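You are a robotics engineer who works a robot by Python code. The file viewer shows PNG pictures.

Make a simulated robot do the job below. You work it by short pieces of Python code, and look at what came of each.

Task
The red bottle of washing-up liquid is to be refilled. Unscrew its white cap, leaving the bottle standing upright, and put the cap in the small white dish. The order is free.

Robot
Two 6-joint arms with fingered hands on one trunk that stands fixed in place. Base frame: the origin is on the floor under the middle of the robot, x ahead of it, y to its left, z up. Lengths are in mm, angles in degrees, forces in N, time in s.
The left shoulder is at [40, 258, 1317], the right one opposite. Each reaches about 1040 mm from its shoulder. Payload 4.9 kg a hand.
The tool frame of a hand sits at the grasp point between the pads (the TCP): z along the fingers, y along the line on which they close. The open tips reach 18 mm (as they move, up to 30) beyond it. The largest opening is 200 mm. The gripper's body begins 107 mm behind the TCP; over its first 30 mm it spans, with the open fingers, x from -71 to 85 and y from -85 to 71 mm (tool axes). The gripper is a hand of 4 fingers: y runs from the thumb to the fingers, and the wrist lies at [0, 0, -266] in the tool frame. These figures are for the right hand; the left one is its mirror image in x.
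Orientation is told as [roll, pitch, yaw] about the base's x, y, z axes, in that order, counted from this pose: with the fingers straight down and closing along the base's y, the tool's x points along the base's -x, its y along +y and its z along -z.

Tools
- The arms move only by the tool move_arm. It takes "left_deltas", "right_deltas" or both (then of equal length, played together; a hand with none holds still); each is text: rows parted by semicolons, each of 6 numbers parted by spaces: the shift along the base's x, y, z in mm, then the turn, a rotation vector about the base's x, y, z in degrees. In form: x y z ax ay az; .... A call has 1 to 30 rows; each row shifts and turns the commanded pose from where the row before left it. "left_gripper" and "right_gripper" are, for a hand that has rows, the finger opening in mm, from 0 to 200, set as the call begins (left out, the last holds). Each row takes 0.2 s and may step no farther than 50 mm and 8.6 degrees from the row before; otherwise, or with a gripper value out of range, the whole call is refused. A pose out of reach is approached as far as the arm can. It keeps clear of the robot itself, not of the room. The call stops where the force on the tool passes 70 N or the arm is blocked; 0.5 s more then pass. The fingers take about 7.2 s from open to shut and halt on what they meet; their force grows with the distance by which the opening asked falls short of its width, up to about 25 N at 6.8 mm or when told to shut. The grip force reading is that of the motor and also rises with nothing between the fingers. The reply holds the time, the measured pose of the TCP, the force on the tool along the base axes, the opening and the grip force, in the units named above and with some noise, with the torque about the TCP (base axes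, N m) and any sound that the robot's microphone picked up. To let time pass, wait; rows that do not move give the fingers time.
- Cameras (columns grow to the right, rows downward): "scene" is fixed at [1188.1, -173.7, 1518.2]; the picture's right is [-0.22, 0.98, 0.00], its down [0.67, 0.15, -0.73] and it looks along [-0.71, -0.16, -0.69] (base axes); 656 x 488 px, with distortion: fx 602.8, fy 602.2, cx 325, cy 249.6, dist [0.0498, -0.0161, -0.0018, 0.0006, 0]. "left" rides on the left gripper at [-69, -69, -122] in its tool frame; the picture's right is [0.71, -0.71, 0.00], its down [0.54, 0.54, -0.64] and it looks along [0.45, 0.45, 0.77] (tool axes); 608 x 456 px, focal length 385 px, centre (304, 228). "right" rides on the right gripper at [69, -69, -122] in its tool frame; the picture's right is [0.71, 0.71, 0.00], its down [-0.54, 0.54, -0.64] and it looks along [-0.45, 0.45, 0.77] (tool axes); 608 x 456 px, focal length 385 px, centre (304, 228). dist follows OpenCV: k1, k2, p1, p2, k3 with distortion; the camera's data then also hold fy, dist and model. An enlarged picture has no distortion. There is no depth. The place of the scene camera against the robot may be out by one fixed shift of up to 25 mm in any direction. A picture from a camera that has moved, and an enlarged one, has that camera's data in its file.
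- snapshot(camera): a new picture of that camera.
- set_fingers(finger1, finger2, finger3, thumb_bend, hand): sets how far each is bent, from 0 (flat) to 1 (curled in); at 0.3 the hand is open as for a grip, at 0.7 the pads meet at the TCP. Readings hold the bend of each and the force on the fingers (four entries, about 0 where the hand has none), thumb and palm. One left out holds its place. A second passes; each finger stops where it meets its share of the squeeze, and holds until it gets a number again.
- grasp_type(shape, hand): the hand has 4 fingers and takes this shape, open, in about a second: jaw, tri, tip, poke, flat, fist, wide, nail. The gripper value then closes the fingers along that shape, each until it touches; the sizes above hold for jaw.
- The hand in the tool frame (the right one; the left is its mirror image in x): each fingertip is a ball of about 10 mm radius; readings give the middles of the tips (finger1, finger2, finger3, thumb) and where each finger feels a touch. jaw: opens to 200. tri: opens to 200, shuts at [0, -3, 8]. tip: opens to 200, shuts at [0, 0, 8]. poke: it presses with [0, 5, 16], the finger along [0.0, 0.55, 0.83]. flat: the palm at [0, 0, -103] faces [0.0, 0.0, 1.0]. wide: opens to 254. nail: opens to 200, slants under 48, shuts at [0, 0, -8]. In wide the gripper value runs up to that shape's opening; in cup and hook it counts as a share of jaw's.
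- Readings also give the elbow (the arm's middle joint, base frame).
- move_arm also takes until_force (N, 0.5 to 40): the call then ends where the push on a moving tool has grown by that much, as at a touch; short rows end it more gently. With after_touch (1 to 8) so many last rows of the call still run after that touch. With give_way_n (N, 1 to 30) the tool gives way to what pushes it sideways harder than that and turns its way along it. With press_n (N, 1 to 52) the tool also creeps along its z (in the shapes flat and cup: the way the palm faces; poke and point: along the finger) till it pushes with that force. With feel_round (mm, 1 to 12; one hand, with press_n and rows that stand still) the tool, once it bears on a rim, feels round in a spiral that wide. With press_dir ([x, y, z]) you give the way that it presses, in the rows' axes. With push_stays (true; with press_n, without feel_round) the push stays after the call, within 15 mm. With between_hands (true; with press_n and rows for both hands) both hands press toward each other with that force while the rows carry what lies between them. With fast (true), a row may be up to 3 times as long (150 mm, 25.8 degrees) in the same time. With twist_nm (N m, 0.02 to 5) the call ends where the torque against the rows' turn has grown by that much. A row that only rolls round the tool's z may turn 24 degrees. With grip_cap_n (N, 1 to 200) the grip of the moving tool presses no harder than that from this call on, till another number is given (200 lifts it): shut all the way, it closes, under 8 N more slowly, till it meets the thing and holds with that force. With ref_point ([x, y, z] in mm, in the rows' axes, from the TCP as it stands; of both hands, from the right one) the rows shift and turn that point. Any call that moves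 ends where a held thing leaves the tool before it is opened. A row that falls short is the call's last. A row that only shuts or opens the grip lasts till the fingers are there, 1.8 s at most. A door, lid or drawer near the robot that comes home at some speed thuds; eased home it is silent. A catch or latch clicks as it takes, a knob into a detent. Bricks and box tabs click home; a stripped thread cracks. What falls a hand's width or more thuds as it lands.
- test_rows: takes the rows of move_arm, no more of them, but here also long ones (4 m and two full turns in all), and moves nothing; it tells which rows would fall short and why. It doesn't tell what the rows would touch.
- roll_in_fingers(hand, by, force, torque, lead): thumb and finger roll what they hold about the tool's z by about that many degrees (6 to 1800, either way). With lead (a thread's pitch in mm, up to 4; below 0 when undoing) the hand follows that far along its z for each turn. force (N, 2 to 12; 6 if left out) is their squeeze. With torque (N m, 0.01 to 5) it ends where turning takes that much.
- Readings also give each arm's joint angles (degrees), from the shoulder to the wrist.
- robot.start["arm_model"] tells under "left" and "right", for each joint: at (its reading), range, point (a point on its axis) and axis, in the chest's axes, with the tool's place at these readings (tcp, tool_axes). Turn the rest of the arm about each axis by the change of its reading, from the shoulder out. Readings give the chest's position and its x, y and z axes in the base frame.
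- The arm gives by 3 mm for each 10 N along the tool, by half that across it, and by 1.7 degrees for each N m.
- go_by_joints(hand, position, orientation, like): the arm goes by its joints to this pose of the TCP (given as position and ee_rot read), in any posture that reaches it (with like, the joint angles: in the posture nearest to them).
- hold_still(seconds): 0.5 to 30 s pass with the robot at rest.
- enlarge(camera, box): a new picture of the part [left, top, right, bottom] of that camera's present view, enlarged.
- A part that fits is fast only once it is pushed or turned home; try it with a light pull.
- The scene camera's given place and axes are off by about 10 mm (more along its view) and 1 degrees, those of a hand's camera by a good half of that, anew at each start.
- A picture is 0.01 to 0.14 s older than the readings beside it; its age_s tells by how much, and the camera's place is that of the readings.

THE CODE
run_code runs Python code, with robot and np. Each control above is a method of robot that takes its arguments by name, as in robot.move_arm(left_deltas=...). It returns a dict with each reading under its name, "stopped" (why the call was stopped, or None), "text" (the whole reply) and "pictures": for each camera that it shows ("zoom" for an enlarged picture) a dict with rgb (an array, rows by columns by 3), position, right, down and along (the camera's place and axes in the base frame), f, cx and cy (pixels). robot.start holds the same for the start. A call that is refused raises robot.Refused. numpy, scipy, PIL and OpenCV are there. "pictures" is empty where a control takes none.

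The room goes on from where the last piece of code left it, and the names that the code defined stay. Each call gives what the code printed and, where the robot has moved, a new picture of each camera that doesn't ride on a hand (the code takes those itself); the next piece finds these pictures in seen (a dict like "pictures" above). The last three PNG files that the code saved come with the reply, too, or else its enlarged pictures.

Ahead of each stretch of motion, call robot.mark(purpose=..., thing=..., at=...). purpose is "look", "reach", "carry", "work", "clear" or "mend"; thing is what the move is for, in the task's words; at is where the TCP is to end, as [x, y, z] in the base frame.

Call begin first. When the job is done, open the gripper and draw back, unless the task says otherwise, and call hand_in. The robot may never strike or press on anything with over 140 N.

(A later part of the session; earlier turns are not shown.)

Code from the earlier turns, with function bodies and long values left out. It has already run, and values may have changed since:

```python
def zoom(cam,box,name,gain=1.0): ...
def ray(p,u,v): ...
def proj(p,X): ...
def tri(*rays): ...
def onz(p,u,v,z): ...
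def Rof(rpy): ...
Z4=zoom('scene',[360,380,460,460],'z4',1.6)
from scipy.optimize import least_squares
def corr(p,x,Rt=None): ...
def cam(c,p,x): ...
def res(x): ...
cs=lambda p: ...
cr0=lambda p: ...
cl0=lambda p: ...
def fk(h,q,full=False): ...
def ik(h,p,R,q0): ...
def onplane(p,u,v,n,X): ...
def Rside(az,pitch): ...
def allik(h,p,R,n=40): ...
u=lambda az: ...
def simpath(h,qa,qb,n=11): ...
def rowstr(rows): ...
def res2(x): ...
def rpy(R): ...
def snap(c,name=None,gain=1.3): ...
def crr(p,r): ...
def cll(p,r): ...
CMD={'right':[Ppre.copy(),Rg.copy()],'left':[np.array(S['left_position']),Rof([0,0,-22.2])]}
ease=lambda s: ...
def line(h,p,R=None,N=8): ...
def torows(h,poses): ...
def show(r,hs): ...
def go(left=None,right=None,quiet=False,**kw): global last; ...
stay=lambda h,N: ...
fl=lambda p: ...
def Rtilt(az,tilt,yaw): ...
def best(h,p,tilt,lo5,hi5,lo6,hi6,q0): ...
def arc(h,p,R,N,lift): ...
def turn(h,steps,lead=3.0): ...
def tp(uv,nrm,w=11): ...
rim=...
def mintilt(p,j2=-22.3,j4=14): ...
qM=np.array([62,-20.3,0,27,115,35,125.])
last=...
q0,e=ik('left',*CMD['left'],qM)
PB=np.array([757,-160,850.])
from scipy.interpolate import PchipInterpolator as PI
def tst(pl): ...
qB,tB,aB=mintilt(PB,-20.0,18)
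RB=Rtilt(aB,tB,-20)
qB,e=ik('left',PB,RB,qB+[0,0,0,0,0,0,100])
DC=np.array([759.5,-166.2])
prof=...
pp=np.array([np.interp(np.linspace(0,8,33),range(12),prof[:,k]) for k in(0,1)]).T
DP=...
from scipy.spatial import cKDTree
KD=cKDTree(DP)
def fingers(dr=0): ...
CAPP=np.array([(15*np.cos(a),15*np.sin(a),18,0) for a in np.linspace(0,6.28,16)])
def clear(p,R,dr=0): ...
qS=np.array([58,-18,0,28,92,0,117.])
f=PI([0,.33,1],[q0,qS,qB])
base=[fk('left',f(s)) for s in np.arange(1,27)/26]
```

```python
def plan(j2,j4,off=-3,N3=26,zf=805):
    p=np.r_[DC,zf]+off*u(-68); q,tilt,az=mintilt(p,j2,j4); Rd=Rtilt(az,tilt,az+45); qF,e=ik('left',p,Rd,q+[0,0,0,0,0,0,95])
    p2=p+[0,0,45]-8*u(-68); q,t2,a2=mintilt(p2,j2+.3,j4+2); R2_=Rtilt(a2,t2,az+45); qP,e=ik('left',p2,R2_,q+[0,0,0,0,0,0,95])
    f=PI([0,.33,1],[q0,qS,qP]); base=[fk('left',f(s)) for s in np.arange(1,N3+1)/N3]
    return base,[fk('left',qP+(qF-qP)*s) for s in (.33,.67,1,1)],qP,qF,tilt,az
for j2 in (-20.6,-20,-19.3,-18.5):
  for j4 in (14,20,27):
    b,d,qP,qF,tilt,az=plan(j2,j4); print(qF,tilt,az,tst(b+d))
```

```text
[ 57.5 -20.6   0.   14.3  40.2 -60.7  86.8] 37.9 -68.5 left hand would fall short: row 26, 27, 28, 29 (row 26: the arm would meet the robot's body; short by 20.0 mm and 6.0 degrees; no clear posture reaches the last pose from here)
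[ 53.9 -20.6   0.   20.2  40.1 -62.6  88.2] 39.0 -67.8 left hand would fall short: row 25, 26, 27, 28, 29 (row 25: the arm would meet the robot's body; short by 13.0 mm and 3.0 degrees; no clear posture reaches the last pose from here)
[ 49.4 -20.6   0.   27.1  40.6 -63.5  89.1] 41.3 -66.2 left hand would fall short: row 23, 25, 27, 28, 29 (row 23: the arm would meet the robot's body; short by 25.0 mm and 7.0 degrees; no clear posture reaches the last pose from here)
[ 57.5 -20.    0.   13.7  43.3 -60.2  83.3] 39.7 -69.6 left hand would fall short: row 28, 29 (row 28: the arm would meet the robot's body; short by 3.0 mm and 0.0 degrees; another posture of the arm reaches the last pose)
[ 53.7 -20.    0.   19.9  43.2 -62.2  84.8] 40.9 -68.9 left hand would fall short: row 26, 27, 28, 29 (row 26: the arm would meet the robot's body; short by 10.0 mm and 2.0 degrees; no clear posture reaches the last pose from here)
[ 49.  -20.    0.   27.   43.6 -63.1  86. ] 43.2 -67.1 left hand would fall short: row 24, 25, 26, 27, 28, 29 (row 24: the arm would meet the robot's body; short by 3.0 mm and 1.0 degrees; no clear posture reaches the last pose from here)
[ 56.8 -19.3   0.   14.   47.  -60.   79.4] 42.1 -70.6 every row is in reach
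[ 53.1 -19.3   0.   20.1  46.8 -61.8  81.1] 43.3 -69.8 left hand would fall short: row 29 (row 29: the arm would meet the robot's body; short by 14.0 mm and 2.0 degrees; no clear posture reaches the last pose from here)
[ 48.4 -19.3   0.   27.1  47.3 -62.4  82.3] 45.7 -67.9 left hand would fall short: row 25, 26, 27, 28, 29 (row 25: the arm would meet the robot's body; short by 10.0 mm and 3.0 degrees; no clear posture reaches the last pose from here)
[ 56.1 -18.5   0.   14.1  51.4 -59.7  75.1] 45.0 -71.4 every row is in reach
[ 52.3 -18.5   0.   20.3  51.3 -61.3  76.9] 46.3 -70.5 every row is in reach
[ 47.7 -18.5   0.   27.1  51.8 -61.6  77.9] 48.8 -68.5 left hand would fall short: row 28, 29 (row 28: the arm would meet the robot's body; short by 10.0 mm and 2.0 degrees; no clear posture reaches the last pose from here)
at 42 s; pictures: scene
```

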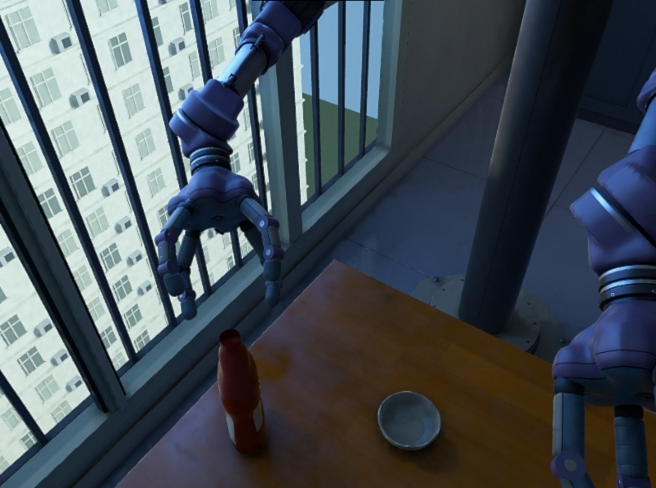

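```python
b,d,qP,qF,tilt,az=plan(-19.3,13,off=-2,N3=26); print(qP,qF,tilt,az,tst(b+d))
f=PI([0,.33,1],[q0,qS,qP])
ss=np.cumsum([.3,.7]+[1]*21+[.8,.6,.35,.15]);ss/=ss[-1]
pl=[fk('left',f(s)) for s in ss]; rows=np.array(torows('left',pl)); print(np.linalg.norm(rows[:,3:],axis=1).max(),f(ss[16]),pl[16][0],pl[-1][0])
t=tst(pl);print(t)
if 'fall short' not in t:
    robot.mark(purpose='carry',thing='white cap',at=fl(d[-1][0]))
    r=go(left=pl[:17])
    if not r['stopped'] and np.abs(np.array(r['left_joint angles'])-f(ss[16])).max()<10:
        r=go(left=pl[17:])
    r11=r; print(CMD['left'][0],rpy(CMD['left'][1]))
    L11=snap('left')
    ZR=zoom('scene',[340,330,500,460],'zr',1.8)
```

```text
[ 60.8 -19.    0.   15.   49.6 -72.3  89. ] [ 57.4 -19.3   0.   12.8  47.4 -59.2  78.8] 42.3 -70.5 every row is in reach
8.025397852485938 [ 58.4 -18.1   0.   24.3  69.9 -36.4 104.8] [ 908.  -162.6 1014.6] [ 755.8 -156.9  850. ]
every row is in reach
t 45.5 stopped None
   left_position: [906.3, -163.0, 1013.1]
   left_ee_rot: [-74.8, -8.4, 41.0]
   left_force: [-0.3, 0.6, -1.0]
   left_torque: [-0.02, -0.01, 0.03]
   left_opening: 26.1
   left_gripper_force: 24.4
   left_shape: jaw
   left_bend: [0.66, 0.66, 0.66, 0.64]
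   left_finger forces: [24.6, 22.4, 24.8, 0.0, 24.8, 0.0]
   left_fingertips: [[-22.7, -0.3, 7.6], [-0.7, 20.9, 7.8], [22.6, -0.8, 8.6], [-0.1, -21.6, 6.9]]
   left_touch: [[-15.6, -0.8, 7.1], [-0.5, 13.8, 7.3], [14.4, -0.1, 8.2], [-0.6, -16.2, 6.8]]
   left_joint angles: [57.1, -18.3, 0.0, 26.1, 69.3, -36.4, 105.5]
   left_elbow: [352.0, 139.8, 1150.7]
   left joints allow a turn about the tool's z of: [280.0, -60.0]
t 48.0 stopped None
   left_position: [755.1, -156.6, 850.8]
   left_ee_rot: [-33.7, -22.3, -18.1]
   left_force: [-0.1, -0.5, -0.7]
   left_torque: [-0.02, 0.02, -0.02]
   left_opening: 26.1
   left_gripper_force: 24.5
   left_shape: jaw
   left_bend: [0.66, 0.66, 0.66, 0.64]
   left_finger forces: [24.4, 22.5, 24.9, 0.0, 24.8, 0.0]
   left_fingertips: [[-22.7, -0.3, 7.6], [-0.7, 20.9, 7.8], [22.6, -0.8, 8.6], [-0.1, -21.6, 6.9]]
   left_touch: [[-15.6, 0.8, 8.0], [0.0, 13.6, 7.7], [14.7, -1.1, 7.9], [-0.2, -16.0, 6.2]]
   left_joint angles: [58.2, -19.1, 0.0, 19.6, 49.2, -74.4, 91.1]
   left_elbow: [356.3, 137.5, 1160.1]
   left joints allow a turn about the tool's z of: [260.0, -90.0]
[ 755.8 -156.9  850. ] [-33.5 -22.3 -18.7]
zr (489, 656, 3) {'position': array([1188.1, -173.7, 1518.2]), 'right': array([-0.2,  1. ,  0. ]), 'down': array([ 0.7,  0.2, -0.7]), 'along': array([-0.7, -0.2, -0.7]), 'f': 2273.1, 'cx': -28.4, 'cy': -302.5, 'age_s': 0.115}
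at 48 s; pictures: scene, left.png, zr.png
```

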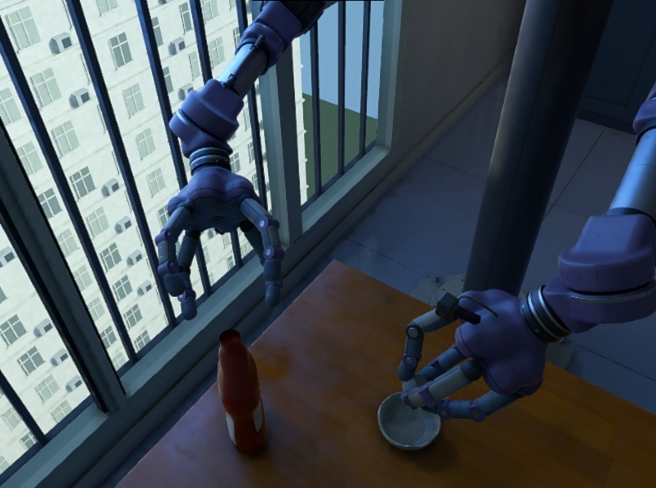

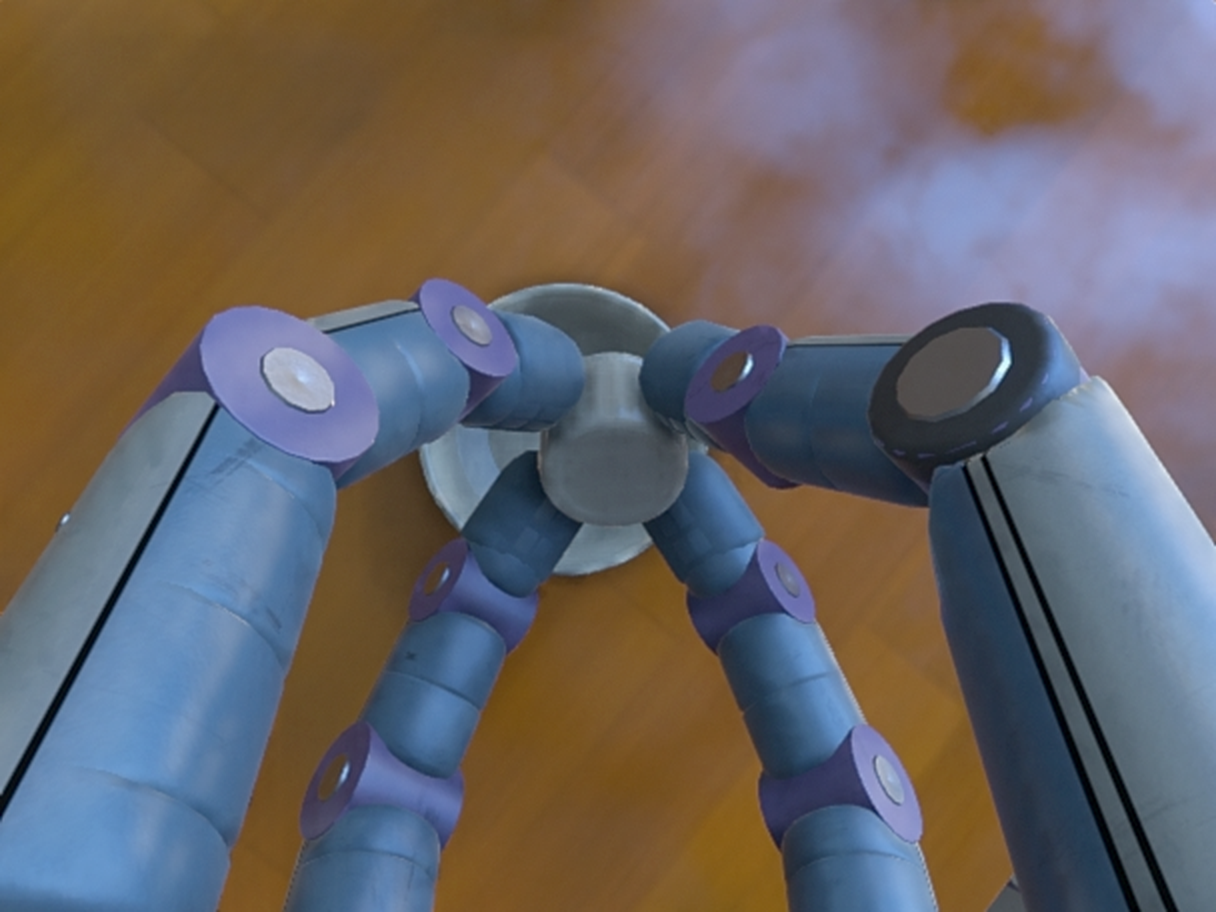

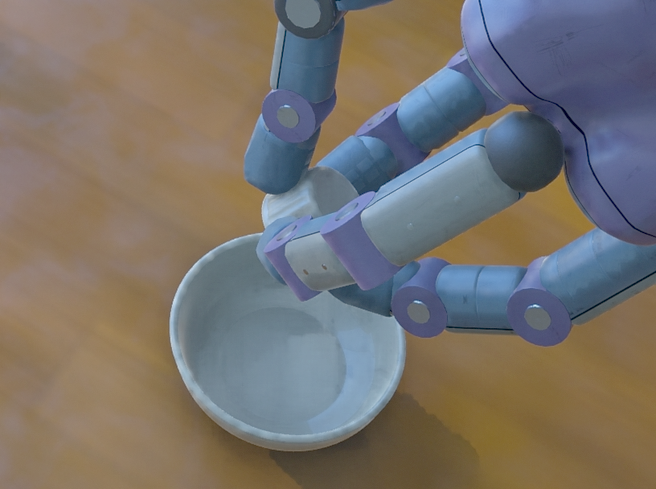

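```python
c=cll(L11,r11)
rl=np.array([(490,303),(565,283),(620,294),(668,326),(419,450),(432,495),(460,530),(555,575),(600,572),(648,547),(709,450)])/2
def fr(x):
    A=np.array([onz(c,*uv,x[3])[:2] for uv in rl]);Bq=np.array([onz(cs(Z4),*uv,x[3])[:2] for uv in rim])
    return np.r_[np.linalg.norm(A-x[:2],axis=1)-x[2],np.linalg.norm(Bq-x[:2],axis=1)-x[2]]
s=least_squares(fr,[760,-166,43,776]);print(s.x,s.fun)
A=np.array([onz(c,*uv,776)[:2] for uv in rl]);print(least_squares(lambda x:np.linalg.norm(A-x[:2],axis=1)-x[2],[760,-165,43]).x)
RL=Rof(r11['left_ee_rot']);PL=np.array(r11['left_position'])
for nm,a,b_ in [('distal',(437,577),(419,312)),('mid',(334,777),(537,317))]:
    X,e=tri(ray(c,a[0]/2,a[1]/2),ray(cs(ZR),*b_));print(nm,X,e,RL.T@(X-PL))
print('cap',onz(c,306,219.5,PL[2]-5),PL+RL@[0,0,7])
print(d[-1][0],tst(line('left',d[-1][0],d[-1][1],8)))
```

```text
[ 763.3 -165.3   42.3  783.7] [-0.9 -1.2 -1.2 -1.1  0.6  1.2  0.7  1.1  1.2  0.1 -0.3  0.9  1.4  1.3
  0.5 -0.7 -1.1 -1.  -1.7 -0.6  0.1  0.3  0.5]
[ 763.2 -164.4   43.6]
distal [ 780.9 -124.3  844.2] [0.3, 0.3] [-10.9  38.6 -11.8]
mid [785.7 -88.2 863.3] [0.3, 0.3] [-12.   57.2 -48.5]
cap [ 755.5 -162.6  845.8] [ 756.  -161.   845.4]
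[ 758.8 -164.3  805. ] every row is in reach
at 48 s; pictures: scene
```

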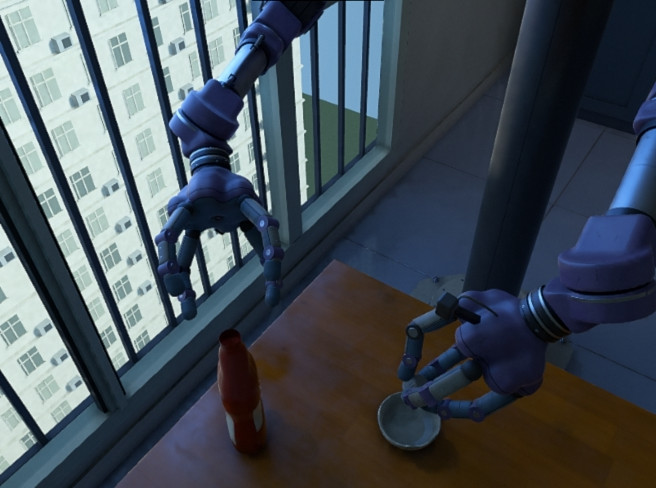

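```python
PF=np.array([761.5,-163.5,808.0]); RF=d[-1][1]
pl=line('left',PF,RF,9); t=tst(pl); print(t)
if 'fall short' not in t:
    robot.mark(purpose='carry',thing='white cap',at=fl(PF))
    r=go(left=pl,until_force=2.0); r12=r
    L12=snap('left')
    ZS=zoom('scene',[365,365,485,460],'zs',1.8)
    R12=snap('right')
```

```text
every row is in reach
t 50.5 stopped None
   left_position: [759.6, -163.9, 808.5]
   left_ee_rot: [-33.1, -28.3, -16.4]
   left_force: [0.2, -0.1, 1.7]
   left_torque: [0.0, -0.01, -0.01]
   left_opening: 26.8
   left_gripper_force: 24.7
   left_shape: jaw
   left_bend: [0.66, 0.66, 0.66, 0.64]
   left_finger forces: [24.6, 23.4, 25.1, 0.0, 26.3, 0.0]
   left_fingertips: [[-22.7, -0.3, 7.6], [-0.7, 20.9, 7.8], [21.0, -0.4, 8.2], [0.2, -20.7, 7.1]]
   left_touch: [[-15.8, 0.4, 7.8], [-0.1, 15.4, 7.7], [15.3, 0.5, 8.5], [0.5, -15.0, 7.1]]
   left_joint angles: [56.2, -19.3, 0.0, 15.4, 47.3, -60.8, 80.4]
   left_elbow: [350.5, 136.2, 1146.3]
   left joints allow a turn about the tool's z of: [250.0, -90.0]
zs (489, 656, 3) {'position': array([1188.1, -173.7, 1518.2]), 'right': array([-0.2,  1. ,  0. ]), 'down': array([ 0.7,  0.2, -0.7]), 'along': array([-0.7, -0.2, -0.7]), 'f': 3112.8, 'cx': -185.9, 'cy': -594.3, 'age_s': 0.109}
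at 50 s; pictures: scene, left.png, zs.png, right.png
```

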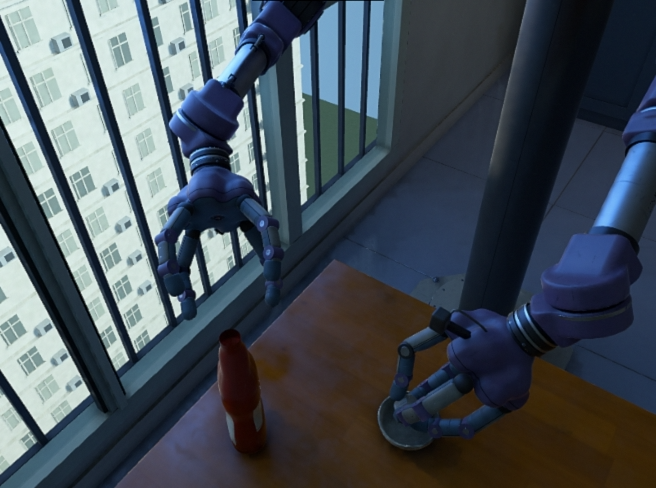

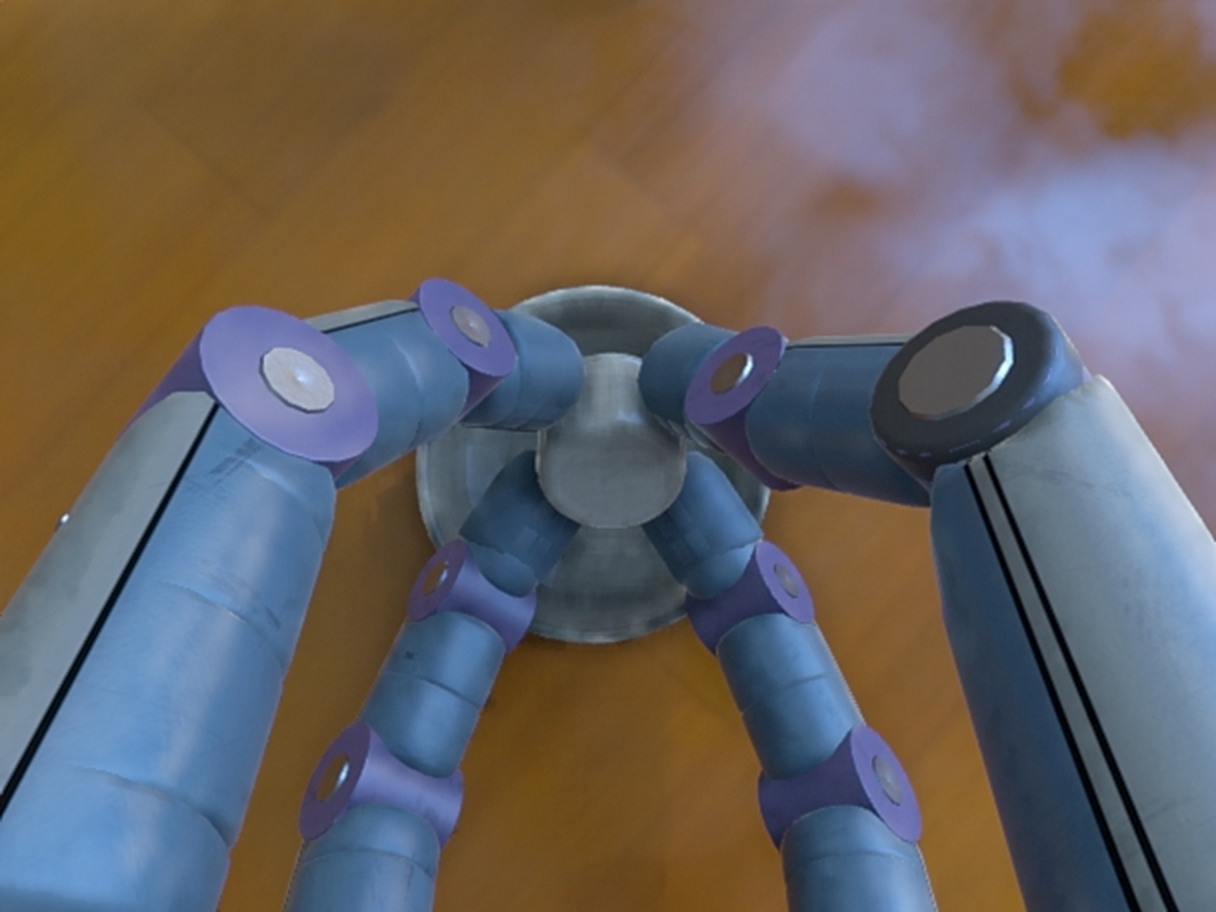

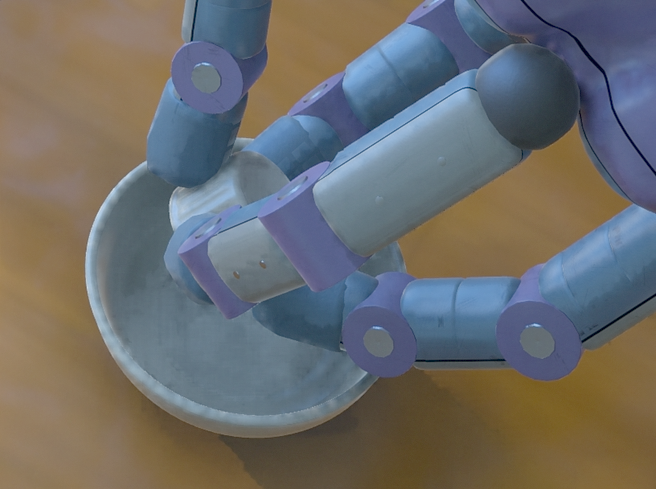

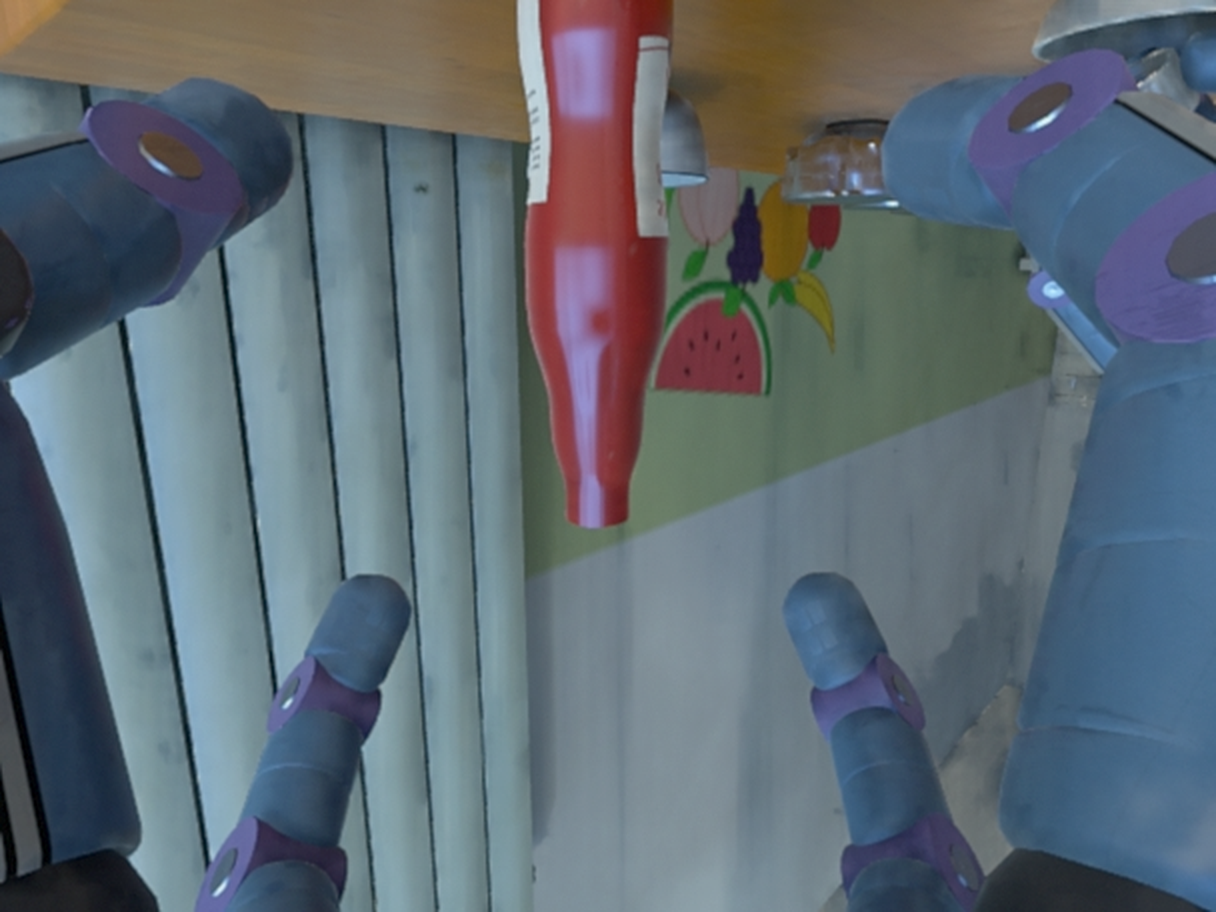

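```python
ZT=zoom('right',[500,0,608,80],'zt',1.5)
rim2=[(85,262),(100,208),(147,161),(250,138),(100,330),(160,400),(255,427),(320,412)]
Q=np.array([onz(cs(ZS),*uv,776)[:2] for uv in rim2]); print(least_squares(lambda x:np.linalg.norm(Q-x[:2],axis=1)-x[2],[760,-165,43]).x)
```

```text
zt (456, 608, 3) {'position': array([ 557.6, -500.7,  865.9]), 'right': array([-0.4,  0.9, -0. ]), 'down': array([-0.2, -0.1,  1. ]), 'along': array([0.9, 0.4, 0.3]), 'f': 2167.6, 'cx': -1103.4, 'cy': 1283.6, 'age_s': 0.116}
[ 758.6 -166.8   42.5]
at 50 s; pictures: zt.png
```

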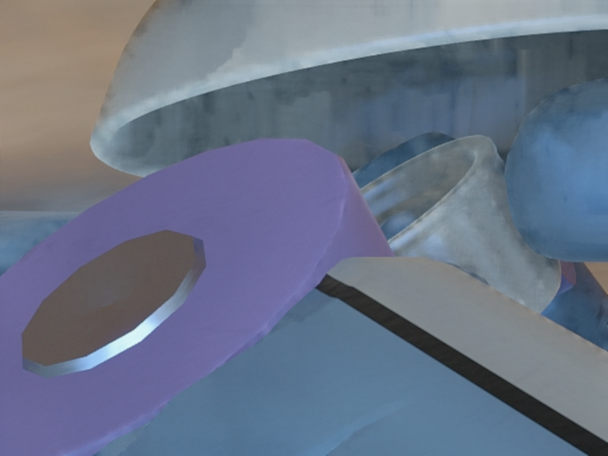

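```python
pl=[(PF+[0,0,z],RF) for z in (1.5,3,4.5,6,7.5,8)]
print(tst(pl))
robot.mark(purpose='clear',thing='white cap',at=fl(pl[-1][0]))
r=go(left=pl,left_gripper=54); r13=r
L13=snap('left')
ZS=zoom('scene',[365,365,485,460],'zs',1.8)
```

```text
every row is in reach
t 52.0 stopped None
   left_position: [761.0, -162.7, 813.7]
   left_ee_rot: [-33.3, -28.2, -16.5]
   left_force: [0.2, 1.0, -0.1]
   left_torque: [-0.01, 0.0, -0.02]
   left_opening: 54.0
   left_gripper_force: 0.1
   left_shape: jaw
   left_bend: [0.59, 0.59, 0.59, 0.59]
   left_finger forces: [0.0, 0.0, 0.0, 0.0, 0.0, 0.0]
   left_fingertips: [[-37.2, -0.5, 7.8], [-0.2, 37.1, 7.5], [37.5, -0.2, 7.5], [-0.7, -37.1, 8.3]]
   left_joint angles: [55.0, -19.4, 0.0, 18.6, 46.7, -63.0, 82.4]
   left_elbow: [347.8, 133.2, 1141.2]
   left joints allow a turn about the tool's z of: [250.0, -90.0]
zs (489, 656, 3) {'position': array([1188.1, -173.7, 1518.2]), 'right': array([-0.2,  1. ,  0. ]), 'down': array([ 0.7,  0.2, -0.7]), 'along': array([-0.7, -0.2, -0.7]), 'f': 3112.8, 'cx': -185.9, 'cy': -594.3, 'age_s': 0.121}
at 52 s; pictures: scene, left.png, zs.png
```

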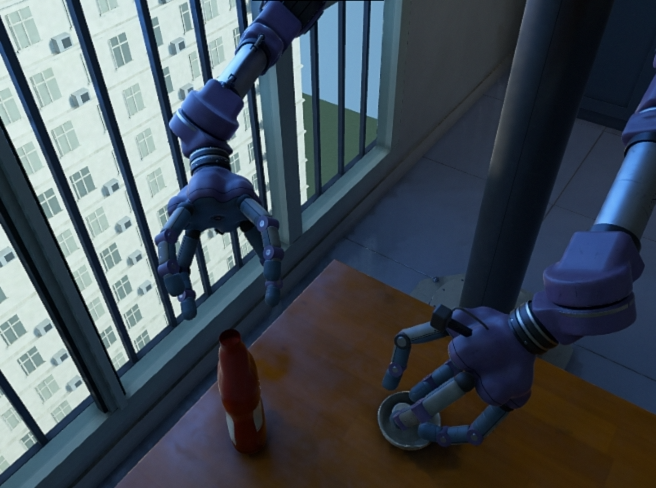

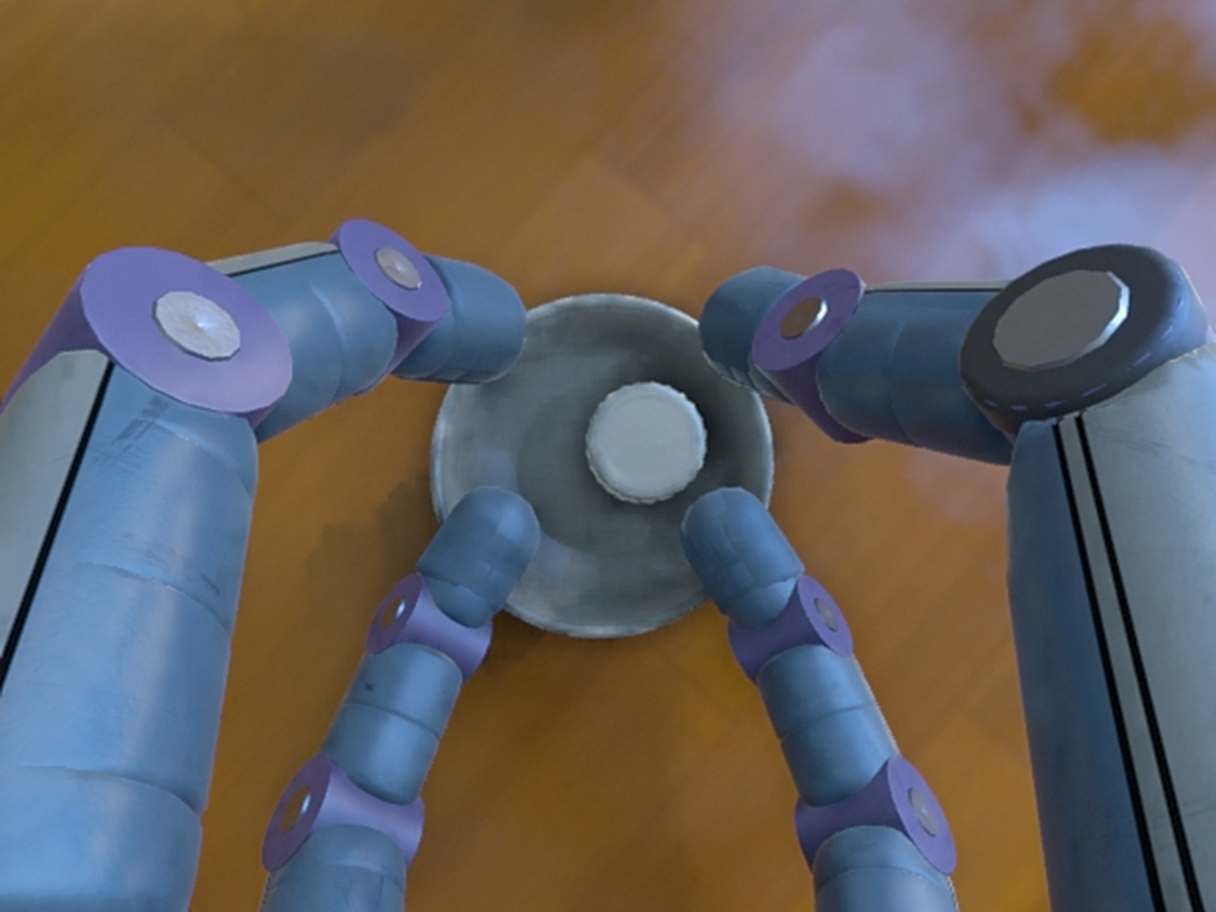

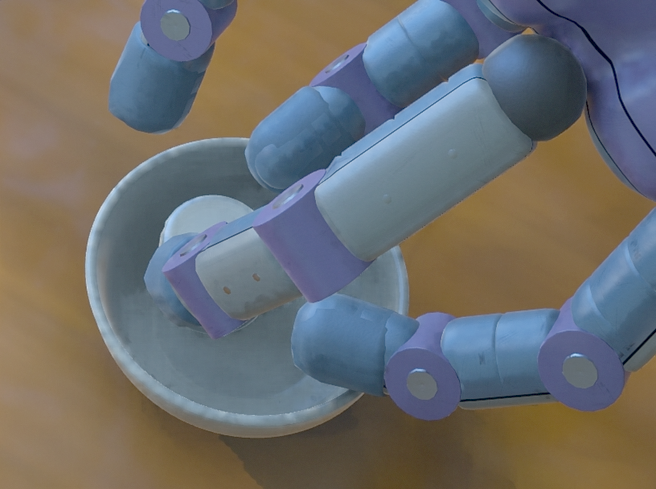

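```python
p0=CMD['left'][0]; PE=p0+[-10,85,150]; Nn=11
pl=[(p0+np.array([-10*ease(s)**1.5,85*ease(s)**1.3,150*ease(s)]),RF) for s in np.arange(1,Nn+1)/Nn]
t=tst(pl);print(t)
if 'fall short' not in t:
    robot.mark(purpose='clear',thing='white cap',at=fl(PE))
    r=go(left=pl)
    ZS=zoom('scene',[360,380,460,460],'zs',1.6)
    ZQ=zoom('scene',[160,305,320,465],'zq',1.6)
    snap('right')
```

```text
left hand would fall short: row 1, 2, 3, 4, 5, 6, 7, 8, 9, 10, 11 (row 1: the arm would meet the robot's body; short by 3.0 mm and 0.0 degrees; no clear posture reaches the last pose from here; it does with the tool turned by [-14.0, -5.0, 0.0] degrees about the base axes)
at 52 s; pictures: scene
```

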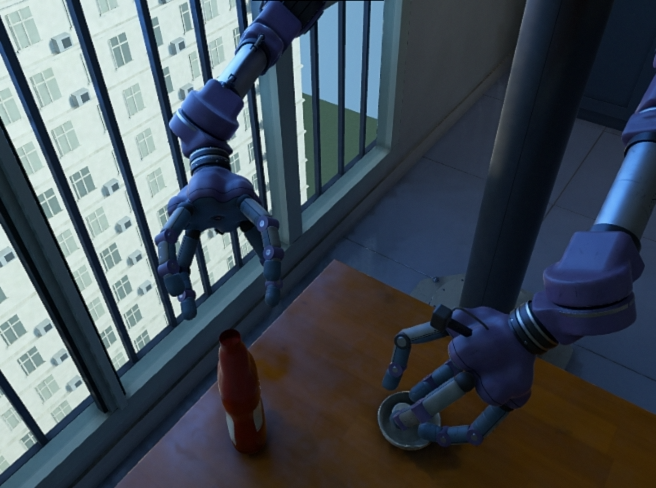

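```python
qc,e=ik('left',*CMD['left'],last['left_joint angles']);print(qc,e)
qE=qc+np.array([9,6,0,2,0,-12,5]); pl=[fk('left',qc+(qE-qc)*ease(s)) for s in np.arange(1,Nn+1)/Nn]
print(np.array([p for p,R in pl])); t=tst(pl);print(t)
if 'fall short' not in t:
    robot.mark(purpose='clear',thing='white cap',at=fl(pl[-1][0]))
    r=go(left=pl)
    ZS=zoom('scene',[360,380,460,460],'zs',1.6)
    ZQ=zoom('scene',[160,305,320,465],'zq',1.6)
    snap('right')
```

```text
[ 54.8 -19.5   0.   19.2  46.3 -63.3  82.4] 0.0
[[ 763.5 -161.2  818. ]
 [ 768.8 -154.8  823.5]
 [ 776.6 -145.2  831.8]
 [ 786.  -133.3  842.4]
 [ 796.2 -119.8  854.6]
 [ 806.3 -105.8  867.5]
 [ 815.8  -92.1  880.4]
 [ 823.9  -79.6  892.2]
 [ 830.3  -69.5  901.9]
 [ 834.5  -62.7  908.6]
 [ 835.9  -60.2  911. ]]
every row is in reach
t 54.6 stopped None
   left_position: [834.3, -60.1, 912.0]
   left_ee_rot: [-24.0, -29.1, -21.2]
   left_force: [-0.3, 1.0, 0.3]
   left_torque: [-0.02, 0.0, 0.0]
   left_opening: 54.0
   left_gripper_force: 0.0
   left_shape: jaw
   left_bend: [0.59, 0.59, 0.59, 0.59]
   left_finger forces: [0.1, 0.1, 0.0, 0.0, 0.0, 0.0]
   left_fingertips: [[-37.2, -0.5, 7.8], [-0.2, 37.1, 7.5], [37.5, -0.2, 7.5], [-0.7, -37.1, 8.3]]
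   left_joint angles: [63.3, -13.4, 0.0, 22.2, 46.8, -76.1, 88.0]
   left_elbow: [379.5, 173.3, 1184.7]
   left joints allow a turn about the tool's z of: [260.0, -80.0]
zs (489, 656, 3) {'position': array([1188.1, -173.7, 1518.2]), 'right': array([-0.2,  1. ,  0. ]), 'down': array([ 0.7,  0.2, -0.7]), 'along': array([-0.7, -0.2, -0.7]), 'f': 3701.0, 'cx': -191.6, 'cy': -799.0, 'age_s': 0.125}
zq (489, 656, 3) {'position': array([1188.1, -173.7, 1518.2]), 'right': array([-0.2,  1. ,  0. ]), 'down': array([ 0.7,  0.2, -0.7]), 'along': array([-0.7, -0.2, -0.7]), 'f': 1848.6, 'cx': 587.9, 'cy': -169.9, 'age_s': 0.125}
at 55 s; pictures: scene, zs.png, zq.png, right.png
```

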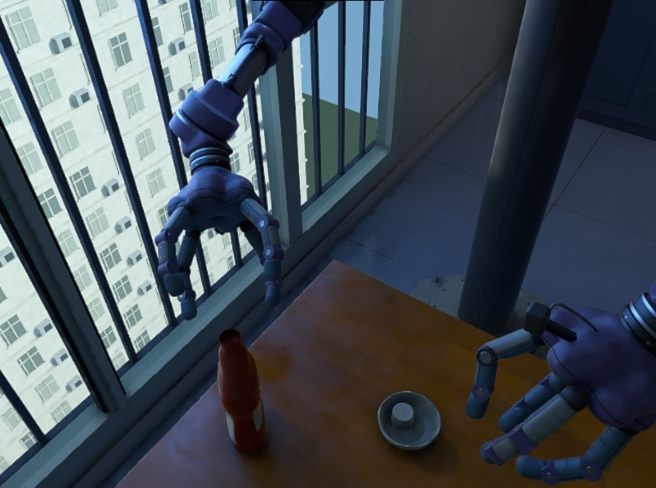

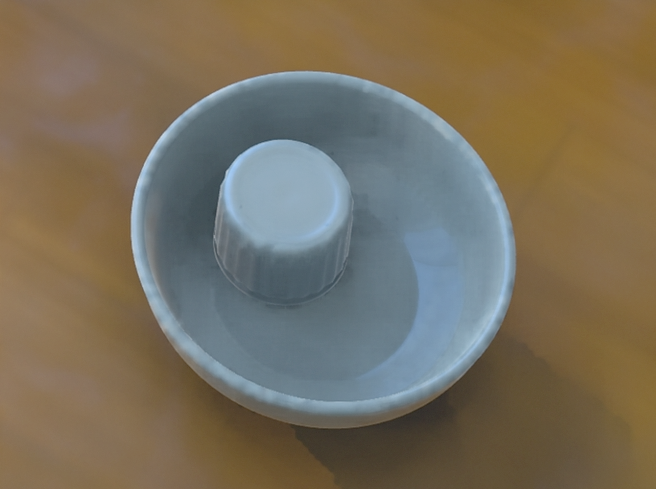

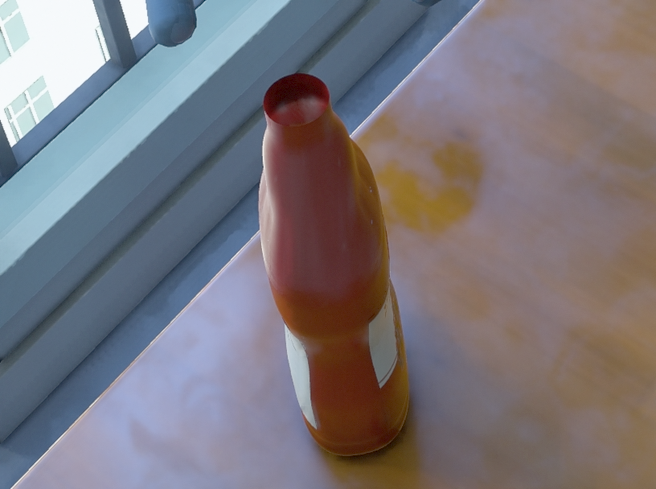

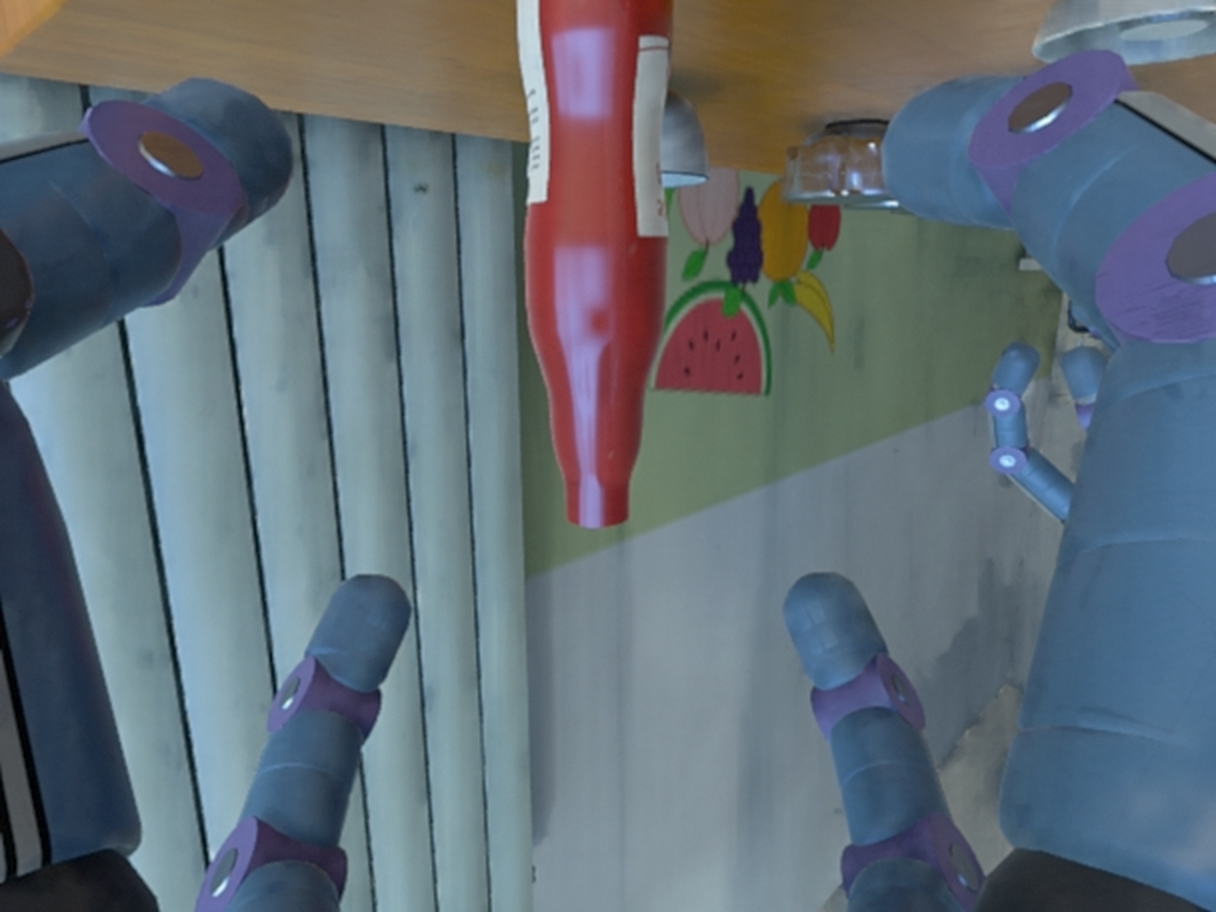

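Request:
hand_in()

```text
Handed in.
```

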